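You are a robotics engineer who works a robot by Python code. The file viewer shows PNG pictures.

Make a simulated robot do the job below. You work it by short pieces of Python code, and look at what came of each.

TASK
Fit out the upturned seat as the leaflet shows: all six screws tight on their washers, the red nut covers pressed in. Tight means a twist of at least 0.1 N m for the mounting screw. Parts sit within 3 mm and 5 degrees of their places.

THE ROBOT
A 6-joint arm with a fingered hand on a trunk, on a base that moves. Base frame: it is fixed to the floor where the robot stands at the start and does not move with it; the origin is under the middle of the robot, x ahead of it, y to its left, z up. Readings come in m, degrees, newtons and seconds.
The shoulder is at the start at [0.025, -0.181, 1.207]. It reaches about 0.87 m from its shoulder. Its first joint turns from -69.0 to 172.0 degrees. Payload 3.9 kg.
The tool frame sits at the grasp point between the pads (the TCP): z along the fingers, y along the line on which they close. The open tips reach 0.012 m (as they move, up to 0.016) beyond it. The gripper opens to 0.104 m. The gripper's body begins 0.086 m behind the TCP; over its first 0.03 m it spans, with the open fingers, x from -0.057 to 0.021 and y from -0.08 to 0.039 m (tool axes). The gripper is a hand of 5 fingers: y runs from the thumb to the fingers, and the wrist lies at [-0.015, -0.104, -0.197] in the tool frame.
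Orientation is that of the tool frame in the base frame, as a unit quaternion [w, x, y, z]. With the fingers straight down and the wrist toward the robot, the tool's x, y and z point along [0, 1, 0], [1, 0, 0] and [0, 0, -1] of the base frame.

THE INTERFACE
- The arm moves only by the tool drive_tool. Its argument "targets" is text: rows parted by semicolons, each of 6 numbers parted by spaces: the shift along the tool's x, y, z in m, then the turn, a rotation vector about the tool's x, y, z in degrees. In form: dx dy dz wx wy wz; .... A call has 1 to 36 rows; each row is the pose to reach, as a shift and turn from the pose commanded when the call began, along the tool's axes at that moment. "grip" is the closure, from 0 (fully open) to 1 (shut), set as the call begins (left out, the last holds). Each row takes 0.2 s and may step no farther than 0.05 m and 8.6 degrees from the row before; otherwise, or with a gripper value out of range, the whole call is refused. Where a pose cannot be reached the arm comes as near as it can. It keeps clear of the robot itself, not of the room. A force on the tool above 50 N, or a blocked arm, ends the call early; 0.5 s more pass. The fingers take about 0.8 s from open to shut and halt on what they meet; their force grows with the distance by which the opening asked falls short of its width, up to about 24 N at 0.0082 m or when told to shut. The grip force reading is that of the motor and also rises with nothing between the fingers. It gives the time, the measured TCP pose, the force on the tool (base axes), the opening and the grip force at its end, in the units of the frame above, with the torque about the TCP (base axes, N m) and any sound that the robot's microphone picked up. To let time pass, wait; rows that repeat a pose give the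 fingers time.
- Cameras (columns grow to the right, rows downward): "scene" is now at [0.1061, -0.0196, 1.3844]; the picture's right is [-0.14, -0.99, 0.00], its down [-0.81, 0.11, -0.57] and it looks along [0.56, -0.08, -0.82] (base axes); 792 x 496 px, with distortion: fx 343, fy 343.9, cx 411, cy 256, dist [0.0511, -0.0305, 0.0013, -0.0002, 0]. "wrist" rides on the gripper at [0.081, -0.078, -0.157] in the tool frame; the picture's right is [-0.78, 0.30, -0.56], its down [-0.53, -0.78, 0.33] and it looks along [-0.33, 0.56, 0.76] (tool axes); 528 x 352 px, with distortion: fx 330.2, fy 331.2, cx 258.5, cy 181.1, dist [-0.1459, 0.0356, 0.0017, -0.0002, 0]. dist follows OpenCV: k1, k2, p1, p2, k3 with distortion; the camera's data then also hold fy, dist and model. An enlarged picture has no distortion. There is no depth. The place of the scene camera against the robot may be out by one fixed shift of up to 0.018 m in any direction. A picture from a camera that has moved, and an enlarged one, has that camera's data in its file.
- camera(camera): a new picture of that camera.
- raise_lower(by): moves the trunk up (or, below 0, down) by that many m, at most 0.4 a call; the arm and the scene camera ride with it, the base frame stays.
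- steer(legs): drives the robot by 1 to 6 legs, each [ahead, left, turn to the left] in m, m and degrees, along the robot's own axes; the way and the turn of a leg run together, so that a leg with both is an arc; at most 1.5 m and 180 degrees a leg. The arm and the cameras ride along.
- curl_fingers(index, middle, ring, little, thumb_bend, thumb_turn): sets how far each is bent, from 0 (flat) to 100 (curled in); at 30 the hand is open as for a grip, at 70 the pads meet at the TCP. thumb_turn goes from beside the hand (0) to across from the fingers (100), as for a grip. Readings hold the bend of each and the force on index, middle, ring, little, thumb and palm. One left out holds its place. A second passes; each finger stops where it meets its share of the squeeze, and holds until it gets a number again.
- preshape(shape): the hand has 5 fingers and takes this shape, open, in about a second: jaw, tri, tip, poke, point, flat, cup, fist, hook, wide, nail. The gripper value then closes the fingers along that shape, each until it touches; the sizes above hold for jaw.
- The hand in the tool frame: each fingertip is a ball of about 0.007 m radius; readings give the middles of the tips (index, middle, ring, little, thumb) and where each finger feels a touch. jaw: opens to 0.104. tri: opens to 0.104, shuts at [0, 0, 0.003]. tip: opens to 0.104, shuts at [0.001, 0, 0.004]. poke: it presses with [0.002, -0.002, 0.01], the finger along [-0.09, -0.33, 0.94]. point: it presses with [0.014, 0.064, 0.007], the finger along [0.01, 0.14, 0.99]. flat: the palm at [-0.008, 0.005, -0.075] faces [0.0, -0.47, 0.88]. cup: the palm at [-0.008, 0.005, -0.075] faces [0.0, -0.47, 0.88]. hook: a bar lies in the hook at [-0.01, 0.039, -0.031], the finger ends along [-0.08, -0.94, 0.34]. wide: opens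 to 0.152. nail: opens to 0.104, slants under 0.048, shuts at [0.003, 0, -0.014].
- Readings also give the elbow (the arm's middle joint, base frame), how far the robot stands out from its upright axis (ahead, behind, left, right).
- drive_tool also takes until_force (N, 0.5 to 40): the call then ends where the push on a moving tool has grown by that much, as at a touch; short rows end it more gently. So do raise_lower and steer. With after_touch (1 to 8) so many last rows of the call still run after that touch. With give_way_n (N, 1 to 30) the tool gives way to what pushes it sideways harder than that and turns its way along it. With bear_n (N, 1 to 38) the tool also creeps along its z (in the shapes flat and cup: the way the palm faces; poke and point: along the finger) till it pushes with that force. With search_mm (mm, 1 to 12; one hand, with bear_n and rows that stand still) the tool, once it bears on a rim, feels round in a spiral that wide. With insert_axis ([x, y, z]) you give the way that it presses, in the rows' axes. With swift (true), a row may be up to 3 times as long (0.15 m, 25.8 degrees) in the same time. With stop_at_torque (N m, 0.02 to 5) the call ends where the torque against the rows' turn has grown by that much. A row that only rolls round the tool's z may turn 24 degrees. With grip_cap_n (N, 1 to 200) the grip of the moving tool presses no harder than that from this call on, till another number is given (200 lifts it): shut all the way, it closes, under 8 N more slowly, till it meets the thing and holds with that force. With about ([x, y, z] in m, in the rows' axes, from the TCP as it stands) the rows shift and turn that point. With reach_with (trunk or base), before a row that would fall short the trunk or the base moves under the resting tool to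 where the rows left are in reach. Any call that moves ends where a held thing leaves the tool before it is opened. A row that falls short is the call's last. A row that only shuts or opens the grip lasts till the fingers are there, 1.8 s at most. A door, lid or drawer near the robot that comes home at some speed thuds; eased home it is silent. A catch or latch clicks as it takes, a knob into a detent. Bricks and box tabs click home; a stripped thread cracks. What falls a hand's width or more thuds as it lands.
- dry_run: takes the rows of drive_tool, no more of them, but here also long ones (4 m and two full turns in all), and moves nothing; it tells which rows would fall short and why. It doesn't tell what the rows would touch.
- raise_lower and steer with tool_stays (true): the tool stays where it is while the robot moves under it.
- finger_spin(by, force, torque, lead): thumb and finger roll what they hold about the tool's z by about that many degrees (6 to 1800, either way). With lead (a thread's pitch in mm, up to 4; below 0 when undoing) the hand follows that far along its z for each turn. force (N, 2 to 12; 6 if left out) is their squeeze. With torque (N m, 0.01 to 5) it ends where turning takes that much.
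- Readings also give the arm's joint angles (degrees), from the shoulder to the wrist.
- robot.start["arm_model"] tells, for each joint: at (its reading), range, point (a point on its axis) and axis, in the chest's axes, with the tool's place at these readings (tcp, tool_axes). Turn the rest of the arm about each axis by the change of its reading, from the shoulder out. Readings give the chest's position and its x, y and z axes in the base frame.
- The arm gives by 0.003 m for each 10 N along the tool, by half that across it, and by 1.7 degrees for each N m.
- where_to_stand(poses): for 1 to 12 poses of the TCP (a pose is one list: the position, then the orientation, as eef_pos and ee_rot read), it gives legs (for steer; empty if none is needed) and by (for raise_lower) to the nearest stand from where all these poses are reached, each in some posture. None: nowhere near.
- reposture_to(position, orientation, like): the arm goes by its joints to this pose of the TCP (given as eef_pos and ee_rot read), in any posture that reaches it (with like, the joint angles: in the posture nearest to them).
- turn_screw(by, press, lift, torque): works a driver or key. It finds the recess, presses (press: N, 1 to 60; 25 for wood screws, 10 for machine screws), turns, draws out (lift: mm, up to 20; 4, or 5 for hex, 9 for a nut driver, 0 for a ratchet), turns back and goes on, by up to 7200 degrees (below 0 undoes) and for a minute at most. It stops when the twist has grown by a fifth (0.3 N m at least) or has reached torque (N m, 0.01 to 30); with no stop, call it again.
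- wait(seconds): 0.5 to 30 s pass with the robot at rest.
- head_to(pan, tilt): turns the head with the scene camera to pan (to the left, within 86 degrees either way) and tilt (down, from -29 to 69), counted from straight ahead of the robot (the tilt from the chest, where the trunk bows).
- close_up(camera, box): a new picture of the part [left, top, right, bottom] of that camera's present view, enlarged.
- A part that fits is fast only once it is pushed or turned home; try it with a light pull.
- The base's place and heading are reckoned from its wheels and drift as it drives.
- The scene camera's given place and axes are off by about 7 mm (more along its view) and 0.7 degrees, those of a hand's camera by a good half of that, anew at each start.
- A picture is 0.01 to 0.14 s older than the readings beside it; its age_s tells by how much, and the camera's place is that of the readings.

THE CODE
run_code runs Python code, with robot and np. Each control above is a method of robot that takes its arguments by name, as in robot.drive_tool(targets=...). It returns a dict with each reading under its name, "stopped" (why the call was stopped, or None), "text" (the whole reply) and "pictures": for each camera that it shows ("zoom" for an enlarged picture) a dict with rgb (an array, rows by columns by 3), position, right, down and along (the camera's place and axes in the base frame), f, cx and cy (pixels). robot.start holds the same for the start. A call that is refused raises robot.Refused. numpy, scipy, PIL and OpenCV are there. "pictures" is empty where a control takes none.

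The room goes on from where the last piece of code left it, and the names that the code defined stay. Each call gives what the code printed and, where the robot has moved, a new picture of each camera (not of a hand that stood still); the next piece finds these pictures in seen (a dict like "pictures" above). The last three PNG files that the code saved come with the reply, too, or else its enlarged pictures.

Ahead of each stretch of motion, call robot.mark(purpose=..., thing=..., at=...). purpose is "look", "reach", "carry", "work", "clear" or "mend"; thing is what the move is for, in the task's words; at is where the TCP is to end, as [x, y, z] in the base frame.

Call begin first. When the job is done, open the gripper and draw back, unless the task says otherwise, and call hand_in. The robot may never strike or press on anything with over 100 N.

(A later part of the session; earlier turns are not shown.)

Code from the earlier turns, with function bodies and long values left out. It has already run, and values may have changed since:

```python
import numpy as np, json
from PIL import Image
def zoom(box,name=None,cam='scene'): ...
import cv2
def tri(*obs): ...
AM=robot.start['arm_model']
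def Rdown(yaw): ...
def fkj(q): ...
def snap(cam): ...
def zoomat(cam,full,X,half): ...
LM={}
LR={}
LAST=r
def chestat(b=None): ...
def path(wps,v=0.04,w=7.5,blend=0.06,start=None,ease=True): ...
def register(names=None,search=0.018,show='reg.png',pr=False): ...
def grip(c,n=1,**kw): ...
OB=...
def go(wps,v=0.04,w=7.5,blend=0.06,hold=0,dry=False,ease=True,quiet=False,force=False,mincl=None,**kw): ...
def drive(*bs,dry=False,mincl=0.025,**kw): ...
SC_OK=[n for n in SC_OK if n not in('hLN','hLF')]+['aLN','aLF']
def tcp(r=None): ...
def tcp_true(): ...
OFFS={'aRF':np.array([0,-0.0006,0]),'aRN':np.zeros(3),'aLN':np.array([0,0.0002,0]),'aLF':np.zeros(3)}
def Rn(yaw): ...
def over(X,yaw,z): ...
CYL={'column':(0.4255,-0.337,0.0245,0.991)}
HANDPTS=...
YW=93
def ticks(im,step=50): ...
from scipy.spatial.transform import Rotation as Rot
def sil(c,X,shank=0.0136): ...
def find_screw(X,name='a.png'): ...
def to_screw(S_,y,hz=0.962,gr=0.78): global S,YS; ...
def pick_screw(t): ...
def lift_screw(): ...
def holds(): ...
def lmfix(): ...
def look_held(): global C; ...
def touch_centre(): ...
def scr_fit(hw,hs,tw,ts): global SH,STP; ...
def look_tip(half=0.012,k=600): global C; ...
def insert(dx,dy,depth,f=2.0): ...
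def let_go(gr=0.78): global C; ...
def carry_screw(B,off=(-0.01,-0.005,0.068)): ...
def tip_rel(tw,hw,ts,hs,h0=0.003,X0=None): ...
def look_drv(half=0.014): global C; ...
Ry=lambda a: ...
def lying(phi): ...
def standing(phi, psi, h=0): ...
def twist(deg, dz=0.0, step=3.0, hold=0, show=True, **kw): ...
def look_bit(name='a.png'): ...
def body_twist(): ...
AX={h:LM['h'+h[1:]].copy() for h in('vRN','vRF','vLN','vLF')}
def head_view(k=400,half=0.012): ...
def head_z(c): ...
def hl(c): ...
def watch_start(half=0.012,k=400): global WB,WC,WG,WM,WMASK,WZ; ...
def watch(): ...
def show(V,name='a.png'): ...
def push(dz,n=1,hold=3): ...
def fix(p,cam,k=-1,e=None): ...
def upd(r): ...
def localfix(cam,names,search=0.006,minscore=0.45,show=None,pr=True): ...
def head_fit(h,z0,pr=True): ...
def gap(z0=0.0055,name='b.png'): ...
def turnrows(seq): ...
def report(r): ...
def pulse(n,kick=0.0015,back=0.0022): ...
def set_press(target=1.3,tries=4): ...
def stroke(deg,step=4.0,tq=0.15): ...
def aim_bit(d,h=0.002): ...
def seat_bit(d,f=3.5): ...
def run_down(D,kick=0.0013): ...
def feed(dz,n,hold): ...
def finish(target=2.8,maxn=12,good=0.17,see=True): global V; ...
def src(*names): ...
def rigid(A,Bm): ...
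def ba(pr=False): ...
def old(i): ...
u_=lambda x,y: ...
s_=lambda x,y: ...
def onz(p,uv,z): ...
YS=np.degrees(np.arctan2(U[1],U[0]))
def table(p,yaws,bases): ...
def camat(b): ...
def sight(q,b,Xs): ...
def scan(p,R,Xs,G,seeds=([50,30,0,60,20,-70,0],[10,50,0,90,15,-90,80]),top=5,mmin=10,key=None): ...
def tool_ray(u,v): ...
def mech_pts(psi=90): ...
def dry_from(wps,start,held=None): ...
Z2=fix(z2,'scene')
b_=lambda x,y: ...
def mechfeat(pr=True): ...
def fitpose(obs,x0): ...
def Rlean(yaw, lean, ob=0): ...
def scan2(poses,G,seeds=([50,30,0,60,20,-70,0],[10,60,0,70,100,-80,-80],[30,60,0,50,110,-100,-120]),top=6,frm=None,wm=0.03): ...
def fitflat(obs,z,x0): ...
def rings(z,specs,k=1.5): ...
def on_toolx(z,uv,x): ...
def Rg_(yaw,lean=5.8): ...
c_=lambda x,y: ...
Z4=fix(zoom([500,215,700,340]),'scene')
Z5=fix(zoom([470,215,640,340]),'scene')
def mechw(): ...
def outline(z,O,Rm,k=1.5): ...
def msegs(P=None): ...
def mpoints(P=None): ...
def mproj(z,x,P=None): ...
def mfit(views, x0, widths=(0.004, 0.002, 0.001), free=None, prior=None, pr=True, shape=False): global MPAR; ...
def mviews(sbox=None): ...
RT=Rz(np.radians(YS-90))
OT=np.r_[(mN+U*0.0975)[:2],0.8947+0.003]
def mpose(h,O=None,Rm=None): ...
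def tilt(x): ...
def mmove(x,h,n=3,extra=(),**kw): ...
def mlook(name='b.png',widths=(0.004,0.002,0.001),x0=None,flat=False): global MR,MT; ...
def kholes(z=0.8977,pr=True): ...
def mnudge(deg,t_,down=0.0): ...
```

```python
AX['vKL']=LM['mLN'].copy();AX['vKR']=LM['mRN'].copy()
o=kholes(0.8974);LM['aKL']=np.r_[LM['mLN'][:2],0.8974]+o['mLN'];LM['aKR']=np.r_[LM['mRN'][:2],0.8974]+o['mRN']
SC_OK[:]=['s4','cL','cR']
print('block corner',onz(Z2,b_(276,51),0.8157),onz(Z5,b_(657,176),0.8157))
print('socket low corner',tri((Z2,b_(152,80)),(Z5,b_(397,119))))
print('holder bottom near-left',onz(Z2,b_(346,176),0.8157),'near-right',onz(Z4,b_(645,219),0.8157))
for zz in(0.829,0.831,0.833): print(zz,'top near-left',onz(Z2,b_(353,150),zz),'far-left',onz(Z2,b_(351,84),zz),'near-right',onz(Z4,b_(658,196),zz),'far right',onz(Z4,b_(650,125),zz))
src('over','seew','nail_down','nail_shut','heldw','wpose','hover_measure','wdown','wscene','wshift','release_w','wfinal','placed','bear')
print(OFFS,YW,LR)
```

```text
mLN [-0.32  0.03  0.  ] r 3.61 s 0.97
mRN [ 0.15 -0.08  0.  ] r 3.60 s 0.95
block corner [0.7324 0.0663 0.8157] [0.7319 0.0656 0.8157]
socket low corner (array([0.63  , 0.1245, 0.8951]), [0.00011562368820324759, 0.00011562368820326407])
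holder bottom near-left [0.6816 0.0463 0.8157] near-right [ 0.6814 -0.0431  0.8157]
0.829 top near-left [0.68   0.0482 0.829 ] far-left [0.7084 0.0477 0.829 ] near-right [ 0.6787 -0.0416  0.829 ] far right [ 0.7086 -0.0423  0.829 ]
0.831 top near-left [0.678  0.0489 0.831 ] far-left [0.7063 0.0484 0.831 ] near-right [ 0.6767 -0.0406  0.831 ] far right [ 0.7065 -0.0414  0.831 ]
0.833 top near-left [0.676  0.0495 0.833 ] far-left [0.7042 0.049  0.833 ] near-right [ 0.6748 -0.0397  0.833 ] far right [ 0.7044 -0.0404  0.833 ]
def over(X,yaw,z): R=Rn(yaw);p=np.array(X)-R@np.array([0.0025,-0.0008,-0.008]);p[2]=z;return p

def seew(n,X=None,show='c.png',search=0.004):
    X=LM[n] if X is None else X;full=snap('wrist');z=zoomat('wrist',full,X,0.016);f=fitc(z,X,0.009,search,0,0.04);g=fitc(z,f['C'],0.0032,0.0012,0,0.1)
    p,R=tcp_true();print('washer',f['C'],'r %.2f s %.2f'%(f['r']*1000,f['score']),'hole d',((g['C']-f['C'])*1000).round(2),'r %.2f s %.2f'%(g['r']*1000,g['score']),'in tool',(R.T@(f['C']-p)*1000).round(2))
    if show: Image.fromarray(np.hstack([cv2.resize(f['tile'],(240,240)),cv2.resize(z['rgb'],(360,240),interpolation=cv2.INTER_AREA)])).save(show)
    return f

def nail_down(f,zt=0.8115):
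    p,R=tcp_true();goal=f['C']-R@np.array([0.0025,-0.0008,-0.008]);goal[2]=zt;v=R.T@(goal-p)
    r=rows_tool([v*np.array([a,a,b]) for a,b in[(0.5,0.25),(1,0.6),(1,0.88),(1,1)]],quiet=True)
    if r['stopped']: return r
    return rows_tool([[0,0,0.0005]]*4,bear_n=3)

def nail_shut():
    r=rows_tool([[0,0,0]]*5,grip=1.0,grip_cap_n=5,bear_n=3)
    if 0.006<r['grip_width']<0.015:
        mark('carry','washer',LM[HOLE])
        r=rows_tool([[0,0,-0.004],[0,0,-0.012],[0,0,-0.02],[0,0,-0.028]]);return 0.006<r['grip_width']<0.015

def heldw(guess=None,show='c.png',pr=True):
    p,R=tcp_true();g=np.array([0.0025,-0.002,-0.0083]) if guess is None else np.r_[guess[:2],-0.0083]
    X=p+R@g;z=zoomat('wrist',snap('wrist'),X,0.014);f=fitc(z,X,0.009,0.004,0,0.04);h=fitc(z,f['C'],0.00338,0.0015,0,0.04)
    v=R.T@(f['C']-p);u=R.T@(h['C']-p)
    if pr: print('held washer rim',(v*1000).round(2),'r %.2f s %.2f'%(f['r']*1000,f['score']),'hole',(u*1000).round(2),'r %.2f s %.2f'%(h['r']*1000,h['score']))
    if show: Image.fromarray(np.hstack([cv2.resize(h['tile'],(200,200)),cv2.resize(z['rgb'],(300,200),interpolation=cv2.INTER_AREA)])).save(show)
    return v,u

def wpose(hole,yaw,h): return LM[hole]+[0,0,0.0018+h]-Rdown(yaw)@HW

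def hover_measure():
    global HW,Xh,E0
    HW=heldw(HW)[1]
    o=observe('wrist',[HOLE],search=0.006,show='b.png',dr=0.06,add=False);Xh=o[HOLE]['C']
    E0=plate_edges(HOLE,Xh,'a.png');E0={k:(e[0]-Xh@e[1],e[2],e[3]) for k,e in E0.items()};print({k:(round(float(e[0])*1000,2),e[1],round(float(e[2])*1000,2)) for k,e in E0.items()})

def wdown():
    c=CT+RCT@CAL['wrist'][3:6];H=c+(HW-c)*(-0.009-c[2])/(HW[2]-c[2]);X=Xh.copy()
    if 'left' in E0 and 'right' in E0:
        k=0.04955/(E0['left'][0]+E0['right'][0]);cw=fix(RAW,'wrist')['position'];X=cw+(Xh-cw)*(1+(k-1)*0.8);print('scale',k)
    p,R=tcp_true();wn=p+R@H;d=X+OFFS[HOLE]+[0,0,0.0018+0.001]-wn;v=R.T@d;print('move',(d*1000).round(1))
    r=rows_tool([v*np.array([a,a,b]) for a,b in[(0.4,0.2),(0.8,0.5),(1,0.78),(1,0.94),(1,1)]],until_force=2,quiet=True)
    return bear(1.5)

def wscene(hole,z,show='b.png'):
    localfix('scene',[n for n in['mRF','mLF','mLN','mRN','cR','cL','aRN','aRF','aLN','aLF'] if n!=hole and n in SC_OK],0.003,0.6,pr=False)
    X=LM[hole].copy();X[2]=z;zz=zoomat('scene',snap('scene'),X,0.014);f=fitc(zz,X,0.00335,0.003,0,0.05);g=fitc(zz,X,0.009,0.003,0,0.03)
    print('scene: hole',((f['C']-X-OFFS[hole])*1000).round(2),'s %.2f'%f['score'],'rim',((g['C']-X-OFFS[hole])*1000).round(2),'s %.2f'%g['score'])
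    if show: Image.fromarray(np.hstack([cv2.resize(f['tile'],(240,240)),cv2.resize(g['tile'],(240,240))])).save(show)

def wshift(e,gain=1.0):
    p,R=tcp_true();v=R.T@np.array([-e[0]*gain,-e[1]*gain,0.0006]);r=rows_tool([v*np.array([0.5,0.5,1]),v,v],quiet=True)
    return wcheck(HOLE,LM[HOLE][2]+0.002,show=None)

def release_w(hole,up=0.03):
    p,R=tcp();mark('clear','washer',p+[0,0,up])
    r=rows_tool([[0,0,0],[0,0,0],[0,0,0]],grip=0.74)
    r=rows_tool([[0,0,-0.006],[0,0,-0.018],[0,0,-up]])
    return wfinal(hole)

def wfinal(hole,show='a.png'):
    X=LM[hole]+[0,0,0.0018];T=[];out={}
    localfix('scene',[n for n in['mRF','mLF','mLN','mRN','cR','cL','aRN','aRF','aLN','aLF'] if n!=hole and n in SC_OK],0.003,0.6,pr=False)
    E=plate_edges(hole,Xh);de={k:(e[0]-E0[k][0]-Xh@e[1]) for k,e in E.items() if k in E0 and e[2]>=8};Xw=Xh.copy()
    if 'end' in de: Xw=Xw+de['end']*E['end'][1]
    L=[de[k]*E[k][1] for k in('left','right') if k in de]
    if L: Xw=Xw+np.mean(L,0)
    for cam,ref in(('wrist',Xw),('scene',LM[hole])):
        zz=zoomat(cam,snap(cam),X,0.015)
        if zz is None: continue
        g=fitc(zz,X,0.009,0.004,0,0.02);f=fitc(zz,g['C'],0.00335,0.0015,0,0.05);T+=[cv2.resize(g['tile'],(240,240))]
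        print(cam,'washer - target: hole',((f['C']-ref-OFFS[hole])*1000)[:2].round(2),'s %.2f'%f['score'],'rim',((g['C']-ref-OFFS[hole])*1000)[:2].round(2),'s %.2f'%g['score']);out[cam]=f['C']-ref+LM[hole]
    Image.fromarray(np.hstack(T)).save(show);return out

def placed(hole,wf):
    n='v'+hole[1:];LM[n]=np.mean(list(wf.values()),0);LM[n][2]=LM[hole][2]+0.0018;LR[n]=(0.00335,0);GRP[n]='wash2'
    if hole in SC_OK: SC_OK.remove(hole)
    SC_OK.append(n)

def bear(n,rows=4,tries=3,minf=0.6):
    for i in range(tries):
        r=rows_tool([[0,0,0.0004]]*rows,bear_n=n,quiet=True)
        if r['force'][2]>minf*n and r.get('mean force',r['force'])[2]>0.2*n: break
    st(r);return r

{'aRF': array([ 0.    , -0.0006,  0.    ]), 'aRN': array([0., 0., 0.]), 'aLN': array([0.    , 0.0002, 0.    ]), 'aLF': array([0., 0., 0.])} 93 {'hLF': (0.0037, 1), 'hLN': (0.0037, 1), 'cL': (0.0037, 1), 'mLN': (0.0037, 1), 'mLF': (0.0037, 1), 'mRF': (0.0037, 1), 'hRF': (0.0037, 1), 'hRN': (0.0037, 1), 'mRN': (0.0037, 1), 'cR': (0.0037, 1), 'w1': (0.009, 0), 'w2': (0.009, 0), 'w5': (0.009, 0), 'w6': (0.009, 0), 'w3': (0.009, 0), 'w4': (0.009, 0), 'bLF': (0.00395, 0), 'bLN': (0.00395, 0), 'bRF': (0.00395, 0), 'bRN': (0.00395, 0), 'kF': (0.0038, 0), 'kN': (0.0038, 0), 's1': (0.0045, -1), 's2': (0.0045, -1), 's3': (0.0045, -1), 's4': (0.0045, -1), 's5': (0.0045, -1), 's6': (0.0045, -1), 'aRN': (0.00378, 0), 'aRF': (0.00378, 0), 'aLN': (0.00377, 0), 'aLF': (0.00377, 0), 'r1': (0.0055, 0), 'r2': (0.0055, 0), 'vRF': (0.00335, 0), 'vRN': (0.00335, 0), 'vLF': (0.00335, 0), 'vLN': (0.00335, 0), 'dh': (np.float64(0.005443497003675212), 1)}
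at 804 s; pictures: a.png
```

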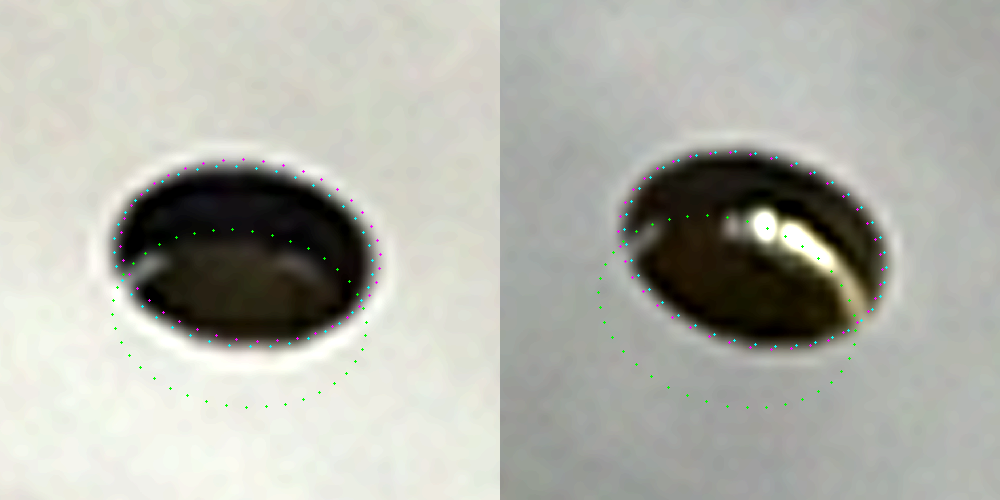

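```python
OB.update(block=((0.732,0.065,0.8),(0.92,0.137,0.885)),sockR=((0.629,0.124,0.894),(0.686,0.156,0.931)),sockL=((0.643,0.635,0.89),(0.70,0.666,0.93)),holder=((0.681,-0.043,0.8),(0.711,0.047,0.828)),mechbox=((0.62,0.362,0.89),(0.78,0.424,0.924)),seat=((0.4,0.155,0.8),(0.9,0.64,0.898)))
OB.pop('mechplate',None)
CYL.update(hub=(0.665,0.3936,0.021,0.955),knob=(0.7485,0.391,0.028,0.983))
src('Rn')
KR,KL=LM['aKR'],LM['aKL']
G=[(x,y,t_) for x in(-0.08,-0.04,0.0,0.04) for y in np.arange(0.1,0.36,0.05) for t_ in range(15,61,5)]
for yw in(0,20,90): print('pick yaw',yw);scan2([(np.r_[0.69,0.075,0.808],yw),(np.r_[0.69,0.075,0.95],yw)],G,top=3,wm=0.1)
for yh in(50,70,90):
    print('place yaw',yh)
    for K_ in(KR,KL): scan(K_+[0,0,-0.006],yh,[K_,K_],G,top=3,mmin=12)
```

```text
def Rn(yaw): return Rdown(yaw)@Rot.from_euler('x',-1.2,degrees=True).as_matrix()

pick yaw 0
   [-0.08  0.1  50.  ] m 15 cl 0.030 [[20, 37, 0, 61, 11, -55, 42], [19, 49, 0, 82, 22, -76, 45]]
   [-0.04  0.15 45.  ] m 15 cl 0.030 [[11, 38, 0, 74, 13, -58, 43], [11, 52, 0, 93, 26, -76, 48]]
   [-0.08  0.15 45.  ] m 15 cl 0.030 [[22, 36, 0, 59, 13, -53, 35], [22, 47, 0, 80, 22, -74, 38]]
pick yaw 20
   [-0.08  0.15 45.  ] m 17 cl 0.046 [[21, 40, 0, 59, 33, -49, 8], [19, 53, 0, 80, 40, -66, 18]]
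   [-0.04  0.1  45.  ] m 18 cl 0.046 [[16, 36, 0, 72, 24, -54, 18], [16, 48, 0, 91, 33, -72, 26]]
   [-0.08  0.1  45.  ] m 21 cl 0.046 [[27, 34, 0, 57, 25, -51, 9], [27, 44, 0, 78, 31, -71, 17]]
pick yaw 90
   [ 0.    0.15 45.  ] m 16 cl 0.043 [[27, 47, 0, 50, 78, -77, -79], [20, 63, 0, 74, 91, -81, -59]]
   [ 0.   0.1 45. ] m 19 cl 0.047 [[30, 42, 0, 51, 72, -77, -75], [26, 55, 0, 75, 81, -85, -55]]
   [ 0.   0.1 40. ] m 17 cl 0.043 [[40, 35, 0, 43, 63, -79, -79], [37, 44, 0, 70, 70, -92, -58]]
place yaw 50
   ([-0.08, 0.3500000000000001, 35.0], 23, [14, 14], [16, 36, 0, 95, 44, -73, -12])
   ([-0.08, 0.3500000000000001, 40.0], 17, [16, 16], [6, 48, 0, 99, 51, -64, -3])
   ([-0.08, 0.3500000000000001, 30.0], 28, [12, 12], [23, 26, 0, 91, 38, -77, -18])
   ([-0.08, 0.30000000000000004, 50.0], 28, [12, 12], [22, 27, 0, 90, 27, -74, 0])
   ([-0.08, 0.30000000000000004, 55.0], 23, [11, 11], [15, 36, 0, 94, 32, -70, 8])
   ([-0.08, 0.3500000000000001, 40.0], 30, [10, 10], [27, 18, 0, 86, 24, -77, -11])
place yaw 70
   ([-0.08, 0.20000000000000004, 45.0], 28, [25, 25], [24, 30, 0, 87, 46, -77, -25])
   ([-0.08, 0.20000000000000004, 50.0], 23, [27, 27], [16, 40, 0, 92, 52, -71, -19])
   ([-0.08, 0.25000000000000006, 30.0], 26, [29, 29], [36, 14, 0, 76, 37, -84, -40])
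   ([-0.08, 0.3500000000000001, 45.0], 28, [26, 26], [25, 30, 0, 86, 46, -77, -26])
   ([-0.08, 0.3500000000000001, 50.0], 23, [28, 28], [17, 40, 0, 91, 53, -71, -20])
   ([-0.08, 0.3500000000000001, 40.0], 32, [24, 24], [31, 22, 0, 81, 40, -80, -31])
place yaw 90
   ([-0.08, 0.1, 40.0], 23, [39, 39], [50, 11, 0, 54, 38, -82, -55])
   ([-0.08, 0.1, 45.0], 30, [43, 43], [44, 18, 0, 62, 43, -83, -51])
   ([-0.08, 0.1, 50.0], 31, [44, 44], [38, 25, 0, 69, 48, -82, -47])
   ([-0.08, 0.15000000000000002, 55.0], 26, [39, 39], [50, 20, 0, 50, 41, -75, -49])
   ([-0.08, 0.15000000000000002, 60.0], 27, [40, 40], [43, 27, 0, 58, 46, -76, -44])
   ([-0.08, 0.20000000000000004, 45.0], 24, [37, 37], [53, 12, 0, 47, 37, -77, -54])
at 804 s; pictures: none, as the robot has not moved
```

```python
p,R=tcp();BW=(-0.04,0.17,45)
go([(p+[-0.004,0,0.06],R),(np.r_[0.655,0.36,1.01],Rdown(85))],blend=0.03,mincl=-0.01)
robot.mark(purpose='reach',thing='washer for the mechanism',at=[0.69,0.094,0.81])
drive(BW)
r=upd(robot.preshape(shape='nail'));r=grip(0.735)
SC_OK[:]=['s4','cL','cR','aKL','aKR']
for n in('aKL','aKR'): LR[n]=(0.0036,0)
register(show=None);ba(pr=True)
p,R=tcp_true();Zs=zoomat('scene',snap('scene'),p+[0,0,0.04],0.06);Zw=fix(zoom([190,100,430,352],cam='wrist'),'wrist')
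Image.fromarray(ticks(cv2.resize(Zs['rgb'],None,fx=2,fy=2,interpolation=cv2.INTER_CUBIC))).save('a.png');Image.fromarray(ticks(cv2.resize(Zw['rgb'],None,fx=2,fy=2,interpolation=cv2.INTER_CUBIC))).save('b.png')
```

```text
t=804.9 p=[0.6563 0.3618 1.0044] yaw=85.53 tilt=[ 0.38 -0.1 ] F=[-1.0, -0.7, 0.3] T=[-0.02, 0.01, 0.02] w=0.0787 gf=0.1 ff=[0.0, 0.0, 0.0, 0.0, 0.0, 0.0] q=[40, 43, 0, 76, 59, -87, -33] cz=1.272 stop=None
   > joints allow a turn about the tool's z of: [160.0, -30.0]
   > stops so far: 1
sweep clearance 0.097 hand-driver at step 19, base max x -0.039, tcp x max 0.685 end [0.685 0.219 1.004] yaw 72 | base [-0.0424  0.1704 44.8093]
t=806.1 p=[0.6864 0.216  1.0029] yaw=71.86 tilt=[ 0.1  -0.07] F=[0.0, 0.0, 0.0] T=[0.0, 0.0, -0.03] w=0.0780 gf=0.0 ff=[0.1, 0.1, 0.1, 0.0, 0.0, 0.1] q=[40, 43, 0, 76, 59, -87, -33] cz=1.273 stop=None
   > stops so far: 1
t=809.1 p=[0.6851 0.2166 1.0049] yaw=71.92 tilt=[ 0.12 -0.12] F=[-0.2, -0.1, 1.2] T=[0.04, -0.02, -0.01] w=0.0285 gf=0.1 ff=[0.1, 0.0, 0.0, 0.0, 0.0, 0.0] q=[40, 43, 0, 76, 59, -87, -33] cz=1.273 stop=None
   > mean force: [-0.01, -0.03, 0.15]
   > joints allow a turn about the tool's z of: [160.0, -30.0]
   > stops so far: 1
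   tips [[0.002, 0.0217, -0.0138], [-0.0097, -0.0042, -0.0474], [-0.0246, -0.0067, -0.0543], [-0.0374, -0.0078, -0.062], [0.002, -0.0222, -0.0144]]
registered on 4/4: shift at base [ 0.  -1.4] mm, turn 0.22 deg, rms 0.11 mm; out: []
stand [ -4.    5.1 -11.5] max res 0.6
at 809 s; pictures: scene, wrist, a.png, b.png
```

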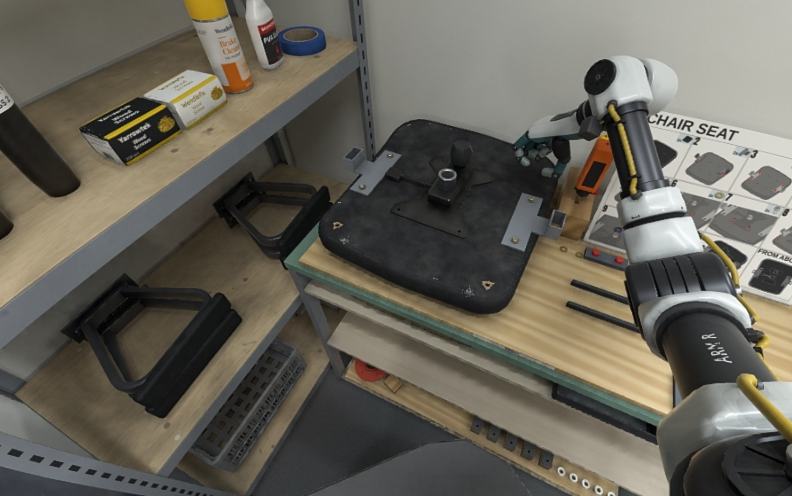

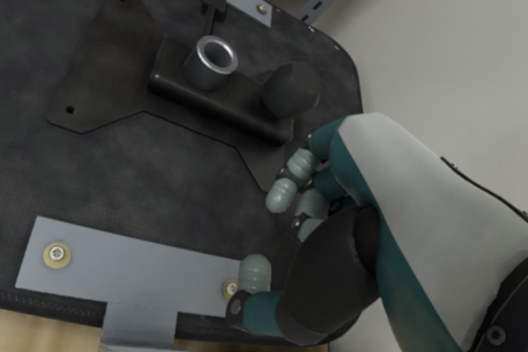

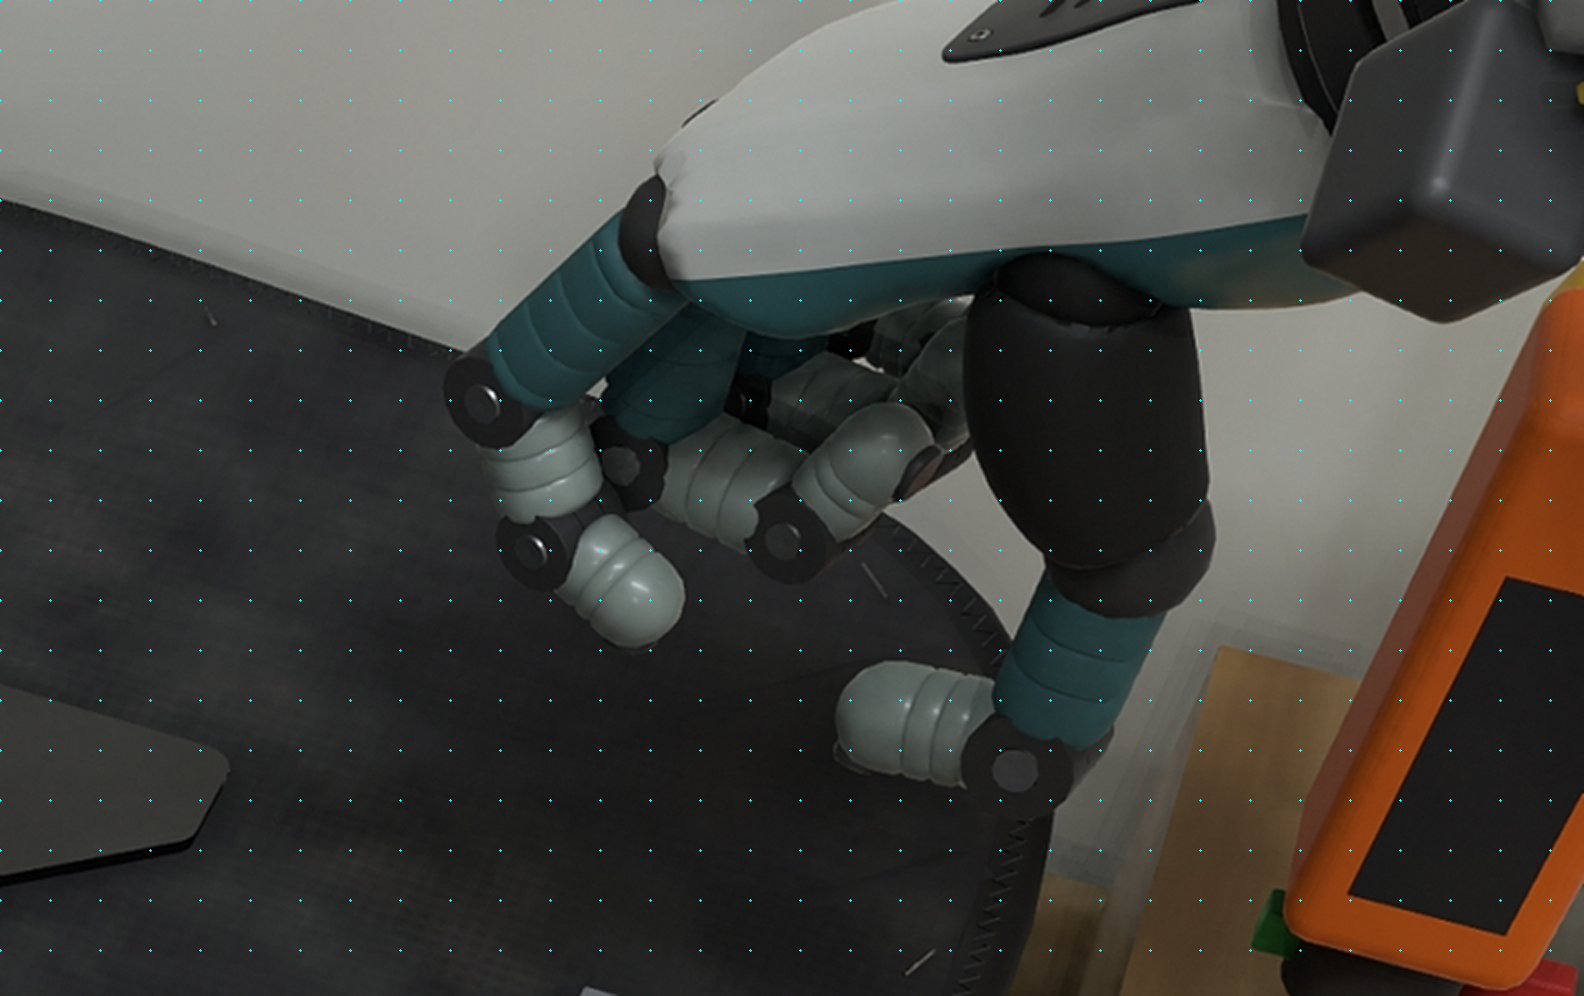

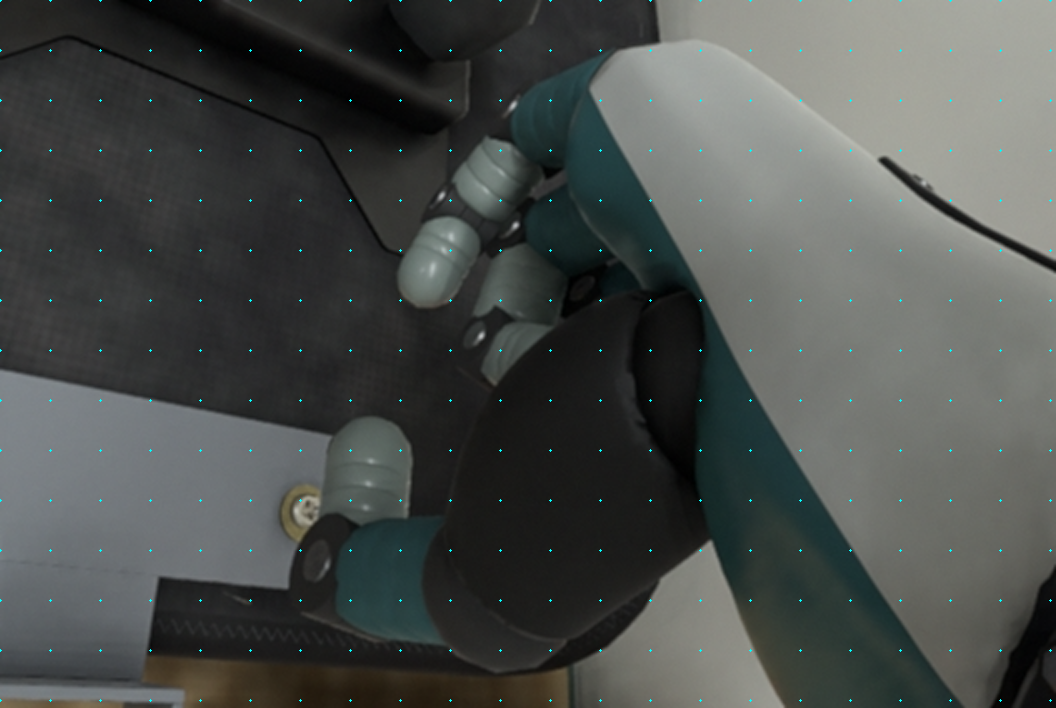

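```python
p,R=tcp_true()
for nm,a,b in(('iPIP',(483,403),(511,107)),('iDIP',(531,550),(440,198)),('itip',(635,597),(428,277)),('mPIP',(622,464),(512,230)),('mDIP',(783,541),(476,335)),('rPIP',(738,404),(583,288)),('tIP',(1016,770),(317,562)),('ttip',(890,715),(370,457))):
    X,e=tri((Zs,b_(*a)),(Zw,b_(*b)));print(nm,(R.T@(X-p)*1000).round(1),round(e[0]*1000,1))
print(on_toolx(Zs,b_(668,228),0.012),on_toolx(Zs,b_(1130,555),0.004),on_toolx(Zs,b_(1075,330),0.004))
```

```text
iPIP [ 11.7  48.9 -41.9] 0.6
iDIP [  9.   35.9 -20. ] 0.5
itip [  3.3  19.6 -16.1] 0.3
mPIP [ -3.7  30.8 -31.6] 0.5
mDIP [ -0.9   2.  -33.4] 0.8
rPIP [-18.   21.6 -40.1] 1.0
tIP [  9.1 -45.9 -21.7] 0.9
ttip [  3.5 -23.6 -17.1] 1.0
[ 12.   28.2 -80.1] [  4.  -48.7 -57.8] [  4.  -29.8 -85.6]
at 809 s; pictures: none, as the robot has not moved
```

```python
def chain(pts):
    S=[]
    for (a,ra),(b,rb) in zip(pts,pts[1:]):
        for t in np.linspace(0,1,6): S.append((np.array(a)*(1-t)+np.array(b)*t,ra*(1-t)+rb*t))
    return S
NAILM={'index':chain([((9,29,-80),11),((4,48,-42),9.5),((2,36,-20),8),((2,21.7,-14),7.5)]),'middle':chain([((-9,31,-78),11),((-11,31,-32),9.5),((-9,2,-33),8.5),((-10,-4,-47),7.5)]),
'ring':chain([((-25,26,-82),10.5),((-25,21,-40),9),((-25,-5,-41),8)]),'little':chain([((-42,18,-88),10),((-40,12,-55),8.5),((-38,-6,-55),7.5)]),
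'thumb':chain([((2,-30,-88),15),((2,-49,-58),13),((1,-46,-21),10),((2,-22,-14.4),9)]),'palm':[(np.array(x)*1000,r_*1000) for x,r_ in HANDPTS if x[1]!=-0.045]+chain([((3,20,-92),18),((3,-20,-125),20),((0,-60,-150),28)])+chain([((-40,10,-98),17),((-36,-25,-128),20)]),'cam':[(np.array([85.6,-86,-168]),24)]}
def handclear(p,R,M=NAILM,skip=('board',),extra={}):
    best=(9,)
    for k,S in M.items():
        W=np.array([s[0] for s in S])/1000@R.T+p;rad=np.array([s[1] for s in S])/1000
        for n,(lo,hi) in {**OB,**extra}.items():
            if n in skip: continue
            d=np.maximum(np.array(lo)-W,W-np.array(hi));v=(np.linalg.norm(np.maximum(d,0),axis=1)+np.minimum(d.max(1),0)-rad).min()
            if v<best[0]: best=(v,k,n)
        for n,(x_,y_,r_,t_) in CYL.items():
            if n in skip: continue
            d=np.stack([np.hypot(W[:,0]-x_,W[:,1]-y_)-r_,W[:,2]-t_],1);v=(np.linalg.norm(np.maximum(d,0),axis=1)+np.minimum(d.max(1),0)-rad).min()
            if v<best[0]: best=(v,k,n)
    return best
OB['rails']=((0.53,-0.065,0.8),(0.60,0.075,0.83))
CYL.update(r1=(0.695,0.025,0.007,0.838),r2=(0.695,-0.021,0.007,0.838))
for w in('w1','w2'):
    print(w)
    for yaw in range(-60,181,10):
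        res=[handclear(over(LM[w],yaw,0.8085+h),Rn(yaw)) for h in(0,)];b=min(res);print('  ',yaw,'%.1f'%(b[0]*1000),b[1:],end=';')
    print()
```

```text
w1
   -60 -32.5 ('palm', 'sockR');   -50 -26.1 ('palm', 'sockR');   -40 -18.9 ('palm', 'sockR');   -30 -11.2 ('palm', 'sockR');   -20 -13.5 ('index', 'block');   -10 -15.4 ('index', 'block');   0 -15.9 ('index', 'block');   10 -14.9 ('index', 'block');   20 -12.4 ('index', 'block');   30 -8.7 ('index', 'block');   40 -7.3 ('little', 'block');   50 -10.8 ('little', 'block');   60 -11.9 ('little', 'block');   70 -12.8 ('little', 'block');   80 -12.4 ('little', 'block');   90 -10.8 ('little', 'block');   100 -10.4 ('palm', 'sockR');   110 -9.3 ('palm', 'sockR');   120 -7.5 ('palm', 'sockR');   130 -10.7 ('palm', 'sockR');   140 -15.9 ('palm', 'sockR');   150 -18.7 ('palm', 'sockR');   160 -17.7 ('thumb', 'block');   170 -19.9 ('thumb', 'block');   180 -22.7 ('palm', 'sockR');
w2
   -60 -12.5 ('index', 'holder');   -50 -12.5 ('index', 'holder');   -40 -12.5 ('index', 'holder');   -30 -9.9 ('index', 'holder');   -20 -6.6 ('index', 'holder');   -10 -2.7 ('index', 'holder');   0 -3.8 ('index', 'block');   10 -10.6 ('index', 'block');   20 -10.6 ('index', 'block');   30 -6.8 ('index', 'block');   40 -1.8 ('index', 'block');   50 -3.1 ('thumb', 'holder');   60 -6.2 ('thumb', 'holder');   70 -9.6 ('thumb', 'holder');   80 -13.2 ('thumb', 'holder');   90 -14.6 ('thumb', 'holder');   100 -15.4 ('thumb', 'r1');   110 -14.6 ('thumb', 'holder');   120 -14.6 ('thumb', 'holder');   130 -14.6 ('thumb', 'holder');   140 -13.1 ('thumb', 'holder');   150 -10.0 ('thumb', 'holder');   160 -6.8 ('thumb', 'holder');   170 -3.0 ('thumb', 'holder');   180 -5.4 ('thumb', 'block');
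at 809 s; pictures: none, as the robot has not moved
```

```python
POKEM=dict(NAILM);POKEM['index']=chain([((9,29,-80),11),((7,23,-35),9.5),((4,7,-14),8),((2.5,0.3,3.4),7)]);POKEM['thumb']=chain([((2,-30,-88),15),((2,-40,-58),13),((1,-25,-30),11)])
PT=np.array([0.0026,0.0003,0.0034])
def Rp(yaw,lean): return Rdown(yaw)@Rot.from_rotvec([-np.radians(lean),0,0]).as_matrix()
def pokeat(X,R,h=0): return np.array(X)+[0,0,0.006+h]-R@PT
for w in('w1','w2'):
    for yaw in(0,10,20):
        print(w,yaw,[(lean,round(handclear(pokeat(LM[w],Rp(yaw,lean)),Rp(yaw,lean),POKEM)[0]*1000,1),handclear(pokeat(LM[w],Rp(yaw,lean)),Rp(yaw,lean),POKEM)[1:]) for lean in(0,8,15)])
for X in([0.665,0.088],[0.66,0.088],[0.665,0.06],[0.66,0.06],[0.665,0.066]):
    print(X,[(yaw,round(handclear(over(np.r_[X,0.817],yaw,0.8085),Rn(yaw))[0]*1000,1),handclear(over(np.r_[X,0.817],yaw,0.8085),Rn(yaw))[1:]) for yaw in(0,10,20,30)])
Rk=Rp(10,10);go([([0.675,0.10,0.985],Rp(25,10)),(pokeat(LM['w1'],Rk,0.09)+[-0.005,-0.004,0],Rk),(pokeat(LM['w1'],Rk,0.02),Rk)],dry=True)
```

```text
w1 0 [(0, np.float64(0.7), ('middle', 'block')), (8, np.float64(6.7), ('middle', 'block')), (15, np.float64(10.0), ('palm', 'sockR'))]
w1 10 [(0, np.float64(-1.0), ('middle', 'block')), (8, np.float64(4.8), ('middle', 'block')), (15, np.float64(9.7), ('middle', 'block'))]
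w1 20 [(0, np.float64(-1.7), ('middle', 'block')), (8, np.float64(3.6), ('middle', 'block')), (15, np.float64(8.3), ('middle', 'block'))]
w2 0 [(0, np.float64(2.2), ('index', 'holder')), (8, np.float64(2.2), ('index', 'holder')), (15, np.float64(2.2), ('index', 'holder'))]
w2 10 [(0, np.float64(2.2), ('index', 'holder')), (8, np.float64(2.2), ('index', 'holder')), (15, np.float64(2.2), ('index', 'holder'))]
w2 20 [(0, np.float64(2.2), ('index', 'holder')), (8, np.float64(2.2), ('index', 'holder')), (15, np.float64(2.2), ('index', 'holder'))]
[0.665, 0.088] [(0, np.float64(9.4), ('index', 'block')), (10, np.float64(10.3), ('thumb', 'rails')), (20, np.float64(8.5), ('palm', 'sockR')), (30, np.float64(4.6), ('palm', 'sockR'))]
[0.66, 0.088] [(0, np.float64(8.4), ('thumb', 'rails')), (10, np.float64(5.7), ('thumb', 'rails')), (20, np.float64(7.4), ('thumb', 'rails')), (30, np.float64(4.6), ('palm', 'sockR'))]
[0.665, 0.06] [(0, np.float64(2.9), ('ring', 'r1')), (10, np.float64(3.2), ('ring', 'r1')), (20, np.float64(5.2), ('ring', 'r1')), (30, np.float64(6.7), ('middle', 'holder'))]
[0.66, 0.06] [(0, np.float64(3.6), ('middle', 'holder')), (10, np.float64(4.5), ('ring', 'r1')), (20, np.float64(6.1), ('ring', 'r1')), (30, np.float64(7.6), ('middle', 'holder'))]
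[0.665, 0.066] [(0, np.float64(4.7), ('middle', 'holder')), (10, np.float64(6.6), ('ring', 'r1')), (20, np.float64(9.0), ('middle', 'holder')), (30, np.float64(10.1), ('middle', 'holder'))]
Traceback (most recent call last):
  File "code307", line 10, in <module>
    Rk=Rp(10,10);go([([0.675,0.10,0.985],Rp(25,10)),(pokeat(LM['w1'],Rk,0.09)+[-0.005,-0.004,0],Rk),(pokeat(LM['w1'],Rk,0.02),Rk)],dry=True)
                 ~~^^^^^^^^^^^^^^^^^^^^^^^^^^^^^^^^^^^^^^^^^^^^^^^^^^^^^^^^^^^^^^^^^^^^^^^^^^^^^^^^^^^^^^^^^^^^^^^^^^^^^^^^^^^^^^^^^^^^^^^^^
  File "code34", line 8, in go
    q,n,P=ik(Rc.T@(p-c),Rc.T@R,q);Q.append(q.copy());E.append(n)
          ~~^^^^^^^^^^^^^^^^^^^^^
  File "code10", line 23, in ik
    pc,Rc,J,P=fkj(q)
              ~~~^^^
  File "code10", line 14, in fkj
    P.append(R@PT[i]+t);A.append(R@AXn[i])
             ~^~~~~~
ValueError: matmul: Input operand 1 does not have enough dimensions (has 0, gufunc core with signature (n?,k),(k,m?)->(n?,m?) requires 1)
at 809 s; pictures: scene, wrist
```

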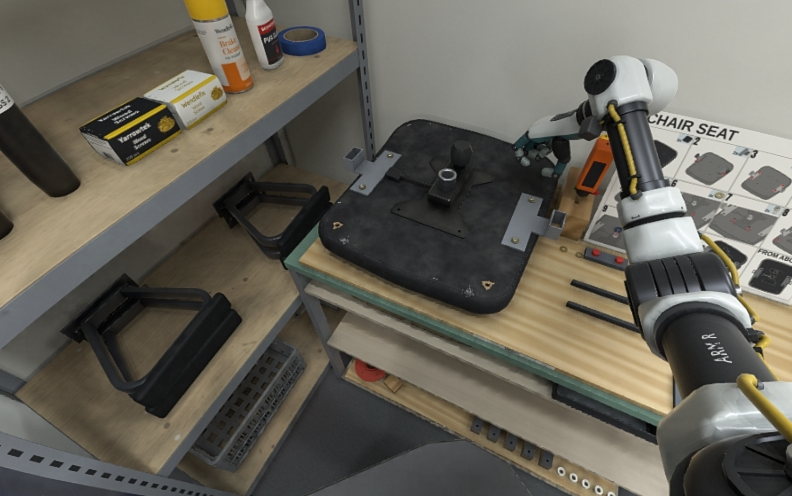

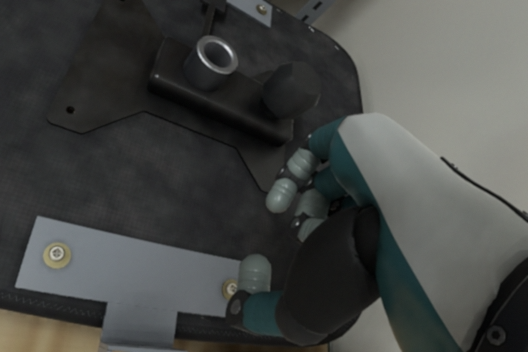

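```python
POKET=np.array([0.0026,0.0003,0.0034])
def pokeat(X,R,h=0): return np.array(X)+[0,0,0.006+h]-R@POKET
import linecache,types,builtins,dis
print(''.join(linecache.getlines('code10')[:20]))
used={}
def walk(co,nm):
    for i in dis.get_instructions(co):
        if i.opname=='LOAD_GLOBAL': used.setdefault(i.argval,set()).add(nm)
    for c in co.co_consts:
        if isinstance(c,types.CodeType): walk(c,nm)
for k_,v_ in list(globals().items()):
    if isinstance(v_,types.FunctionType) and v_.__code__.co_filename.startswith('code') and int(v_.__code__.co_filename[4:])<255: walk(v_.__code__,k_)
import ast
new=set()
for i_ in range(255,308):
    L_=linecache.getlines('code%d'%i_)
    try: tr=ast.parse(''.join(L_))
    except Exception: continue
    for n_ in tr.body:
        if isinstance(n_,ast.FunctionDef): new.add(n_.name)
        else: new|={m.id for m in ast.walk(n_) if isinstance(m,ast.Name) and isinstance(m.ctx,ast.Store)}
print({k:sorted(used[k])[:4] for k in used if k in new})
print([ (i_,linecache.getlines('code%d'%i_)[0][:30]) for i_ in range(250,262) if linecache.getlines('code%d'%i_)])
```

```text
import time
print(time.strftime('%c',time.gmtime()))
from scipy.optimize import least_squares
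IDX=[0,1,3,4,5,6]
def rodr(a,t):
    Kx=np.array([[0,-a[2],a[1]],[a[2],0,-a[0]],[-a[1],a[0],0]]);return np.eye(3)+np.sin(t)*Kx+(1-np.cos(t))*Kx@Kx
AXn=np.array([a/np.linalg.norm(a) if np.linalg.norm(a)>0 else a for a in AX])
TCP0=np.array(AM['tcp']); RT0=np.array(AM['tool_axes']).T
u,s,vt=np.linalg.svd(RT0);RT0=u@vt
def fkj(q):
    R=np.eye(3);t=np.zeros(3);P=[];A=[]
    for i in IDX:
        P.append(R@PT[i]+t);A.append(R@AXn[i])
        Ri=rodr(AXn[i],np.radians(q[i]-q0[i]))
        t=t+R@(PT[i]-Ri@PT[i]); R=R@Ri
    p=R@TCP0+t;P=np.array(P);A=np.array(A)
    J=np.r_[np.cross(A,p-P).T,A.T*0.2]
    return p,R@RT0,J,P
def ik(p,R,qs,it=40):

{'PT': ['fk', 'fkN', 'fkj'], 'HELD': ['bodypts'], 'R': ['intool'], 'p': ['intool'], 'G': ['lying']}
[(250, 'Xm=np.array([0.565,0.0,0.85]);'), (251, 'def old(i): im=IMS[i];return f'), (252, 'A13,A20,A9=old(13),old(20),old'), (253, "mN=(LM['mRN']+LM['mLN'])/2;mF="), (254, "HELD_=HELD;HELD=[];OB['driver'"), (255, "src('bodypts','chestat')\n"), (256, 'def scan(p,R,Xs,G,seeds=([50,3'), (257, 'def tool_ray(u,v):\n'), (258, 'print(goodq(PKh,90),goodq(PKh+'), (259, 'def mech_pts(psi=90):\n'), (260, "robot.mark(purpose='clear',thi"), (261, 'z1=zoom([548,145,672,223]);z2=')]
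at 809 s; pictures: none, as the robot has not moved
```

```python
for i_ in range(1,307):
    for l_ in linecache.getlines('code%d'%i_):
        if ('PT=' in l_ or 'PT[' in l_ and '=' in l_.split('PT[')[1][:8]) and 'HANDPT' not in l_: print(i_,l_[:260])
new=set()
for i_ in range(236,308):
    try: tr=ast.parse(''.join(linecache.getlines('code%d'%i_)))
    except Exception: continue
    for n_ in tr.body:
        if isinstance(n_,ast.FunctionDef): new.add(n_.name)
        else: new|={m.id for m in ast.walk(n_) if isinstance(m,ast.Name) and isinstance(m.ctx,ast.Store)}
print({k:sorted(used[k])[:3] for k in used if k in new})
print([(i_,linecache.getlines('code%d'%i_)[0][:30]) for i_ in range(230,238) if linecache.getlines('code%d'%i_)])
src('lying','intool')
```

```text
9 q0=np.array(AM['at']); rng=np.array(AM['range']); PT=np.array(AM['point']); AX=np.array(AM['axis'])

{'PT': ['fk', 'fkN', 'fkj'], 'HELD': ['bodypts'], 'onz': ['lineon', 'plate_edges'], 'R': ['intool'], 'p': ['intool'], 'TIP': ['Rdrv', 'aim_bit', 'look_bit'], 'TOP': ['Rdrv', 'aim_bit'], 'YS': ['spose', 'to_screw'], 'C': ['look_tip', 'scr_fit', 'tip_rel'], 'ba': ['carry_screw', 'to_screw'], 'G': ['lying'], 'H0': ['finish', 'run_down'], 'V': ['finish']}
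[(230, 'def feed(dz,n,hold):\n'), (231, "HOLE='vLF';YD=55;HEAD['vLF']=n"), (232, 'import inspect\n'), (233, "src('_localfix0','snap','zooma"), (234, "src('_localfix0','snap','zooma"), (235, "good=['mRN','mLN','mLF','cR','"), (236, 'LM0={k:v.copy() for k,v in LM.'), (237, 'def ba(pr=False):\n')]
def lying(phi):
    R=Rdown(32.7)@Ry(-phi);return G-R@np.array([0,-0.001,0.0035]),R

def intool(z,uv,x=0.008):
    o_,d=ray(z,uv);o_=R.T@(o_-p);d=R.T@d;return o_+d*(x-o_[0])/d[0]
at 809 s; pictures: none, as the robot has not moved
```

```python
PT=np.array(AM['point'])
c_0,Rc_=chestat();print(Rc_@fkj(np.array(LAST['joint angles'],float))[0]+c_0,tcp()[0])
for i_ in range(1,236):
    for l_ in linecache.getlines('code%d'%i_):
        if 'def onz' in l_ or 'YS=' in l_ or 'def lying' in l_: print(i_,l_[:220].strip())
YSEAT=YS
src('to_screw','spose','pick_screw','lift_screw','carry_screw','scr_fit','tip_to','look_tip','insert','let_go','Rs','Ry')
```

```text
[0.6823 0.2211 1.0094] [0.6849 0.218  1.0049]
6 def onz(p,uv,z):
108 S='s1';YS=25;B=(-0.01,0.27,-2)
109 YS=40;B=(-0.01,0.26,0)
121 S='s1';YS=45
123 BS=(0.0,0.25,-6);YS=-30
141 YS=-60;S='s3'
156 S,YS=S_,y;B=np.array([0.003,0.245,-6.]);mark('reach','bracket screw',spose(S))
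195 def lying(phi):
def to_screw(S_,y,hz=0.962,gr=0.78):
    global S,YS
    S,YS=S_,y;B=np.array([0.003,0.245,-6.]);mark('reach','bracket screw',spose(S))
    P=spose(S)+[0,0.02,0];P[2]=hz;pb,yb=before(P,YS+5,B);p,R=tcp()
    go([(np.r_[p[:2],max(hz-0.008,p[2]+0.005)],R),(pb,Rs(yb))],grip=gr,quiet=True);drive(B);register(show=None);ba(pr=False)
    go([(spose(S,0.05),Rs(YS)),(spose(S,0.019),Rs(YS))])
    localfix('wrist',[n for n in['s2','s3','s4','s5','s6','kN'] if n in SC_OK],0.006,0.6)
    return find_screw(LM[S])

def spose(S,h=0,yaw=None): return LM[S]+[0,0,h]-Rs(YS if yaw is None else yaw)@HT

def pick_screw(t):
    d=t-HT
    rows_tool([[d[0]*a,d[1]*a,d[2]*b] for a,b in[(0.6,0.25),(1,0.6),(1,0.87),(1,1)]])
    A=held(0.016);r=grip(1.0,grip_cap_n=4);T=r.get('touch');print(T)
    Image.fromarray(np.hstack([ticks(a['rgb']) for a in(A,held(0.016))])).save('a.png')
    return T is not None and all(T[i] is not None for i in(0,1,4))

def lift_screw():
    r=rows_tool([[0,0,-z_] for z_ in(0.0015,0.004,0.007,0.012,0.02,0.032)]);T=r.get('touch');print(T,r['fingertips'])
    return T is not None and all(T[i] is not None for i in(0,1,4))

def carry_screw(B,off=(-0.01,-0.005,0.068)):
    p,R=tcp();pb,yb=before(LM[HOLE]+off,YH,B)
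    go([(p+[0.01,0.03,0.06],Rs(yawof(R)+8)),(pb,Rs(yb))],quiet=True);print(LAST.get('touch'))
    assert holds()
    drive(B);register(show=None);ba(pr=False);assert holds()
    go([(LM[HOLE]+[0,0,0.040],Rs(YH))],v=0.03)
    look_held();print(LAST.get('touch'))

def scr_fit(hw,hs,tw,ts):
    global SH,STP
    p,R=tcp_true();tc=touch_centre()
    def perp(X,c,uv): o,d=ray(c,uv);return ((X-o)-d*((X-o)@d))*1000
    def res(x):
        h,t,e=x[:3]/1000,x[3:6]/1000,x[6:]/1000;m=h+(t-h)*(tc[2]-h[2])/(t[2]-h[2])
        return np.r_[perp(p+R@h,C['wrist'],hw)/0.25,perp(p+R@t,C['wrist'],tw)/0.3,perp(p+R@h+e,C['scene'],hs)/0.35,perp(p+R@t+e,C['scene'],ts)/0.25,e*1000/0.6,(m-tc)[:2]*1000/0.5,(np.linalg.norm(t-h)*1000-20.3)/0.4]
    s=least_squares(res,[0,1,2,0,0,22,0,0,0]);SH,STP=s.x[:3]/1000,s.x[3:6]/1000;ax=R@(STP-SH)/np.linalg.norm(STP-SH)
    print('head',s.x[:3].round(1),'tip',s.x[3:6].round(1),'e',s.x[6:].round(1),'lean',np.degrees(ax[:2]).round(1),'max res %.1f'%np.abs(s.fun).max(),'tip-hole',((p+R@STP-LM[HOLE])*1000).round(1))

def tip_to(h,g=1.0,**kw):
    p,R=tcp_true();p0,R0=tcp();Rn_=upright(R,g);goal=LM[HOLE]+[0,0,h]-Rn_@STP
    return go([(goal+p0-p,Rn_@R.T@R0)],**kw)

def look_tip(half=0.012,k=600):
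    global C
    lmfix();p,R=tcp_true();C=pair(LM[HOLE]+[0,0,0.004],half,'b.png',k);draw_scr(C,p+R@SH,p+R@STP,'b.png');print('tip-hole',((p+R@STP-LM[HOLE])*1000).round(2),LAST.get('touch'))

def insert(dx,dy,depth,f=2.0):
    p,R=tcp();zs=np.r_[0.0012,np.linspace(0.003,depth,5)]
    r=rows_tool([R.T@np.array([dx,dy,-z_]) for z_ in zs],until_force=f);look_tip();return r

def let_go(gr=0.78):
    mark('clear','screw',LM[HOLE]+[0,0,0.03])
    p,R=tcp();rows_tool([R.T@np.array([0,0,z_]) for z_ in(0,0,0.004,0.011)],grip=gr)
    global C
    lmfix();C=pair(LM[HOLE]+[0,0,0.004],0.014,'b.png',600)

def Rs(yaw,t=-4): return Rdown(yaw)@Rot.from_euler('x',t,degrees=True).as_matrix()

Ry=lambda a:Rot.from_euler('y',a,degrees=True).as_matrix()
at 809 s; pictures: none, as the robot has not moved
```

```python
Rk=Rp(8,12)
wp_=[([0.672,0.105,0.99],Rp(30,10)),(pokeat(LM['w1'],Rk,0.10)+[-0.006,-0.004,0],Rk),(pokeat(LM['w1'],Rk,0.018),Rk)]
print(min(handclear(p_,R_,POKEM) for p_,R_ in path(wp_,v=0.01,w=3,blend=0.04)))
go(wp_,dry=True,blend=0.04)
```

```text
(np.float64(0.007875618737223264), 'middle', 'block')
rows 12, model err 0.0196, quality 1 (end 17), clearance 0.012 hand-sockR at step 11, end q [-1, 43, 0, 84, 9, -46, 49]
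would fall short: row 6, 7, 8 (row 6: the arm can't take that pose from this posture; short by 0.013 m and 5.0 degrees; another posture of the arm reaches the last pose; with reach_with the robot looks for a place from which the rows are in reach)
at 809 s; pictures: scene, wrist
```

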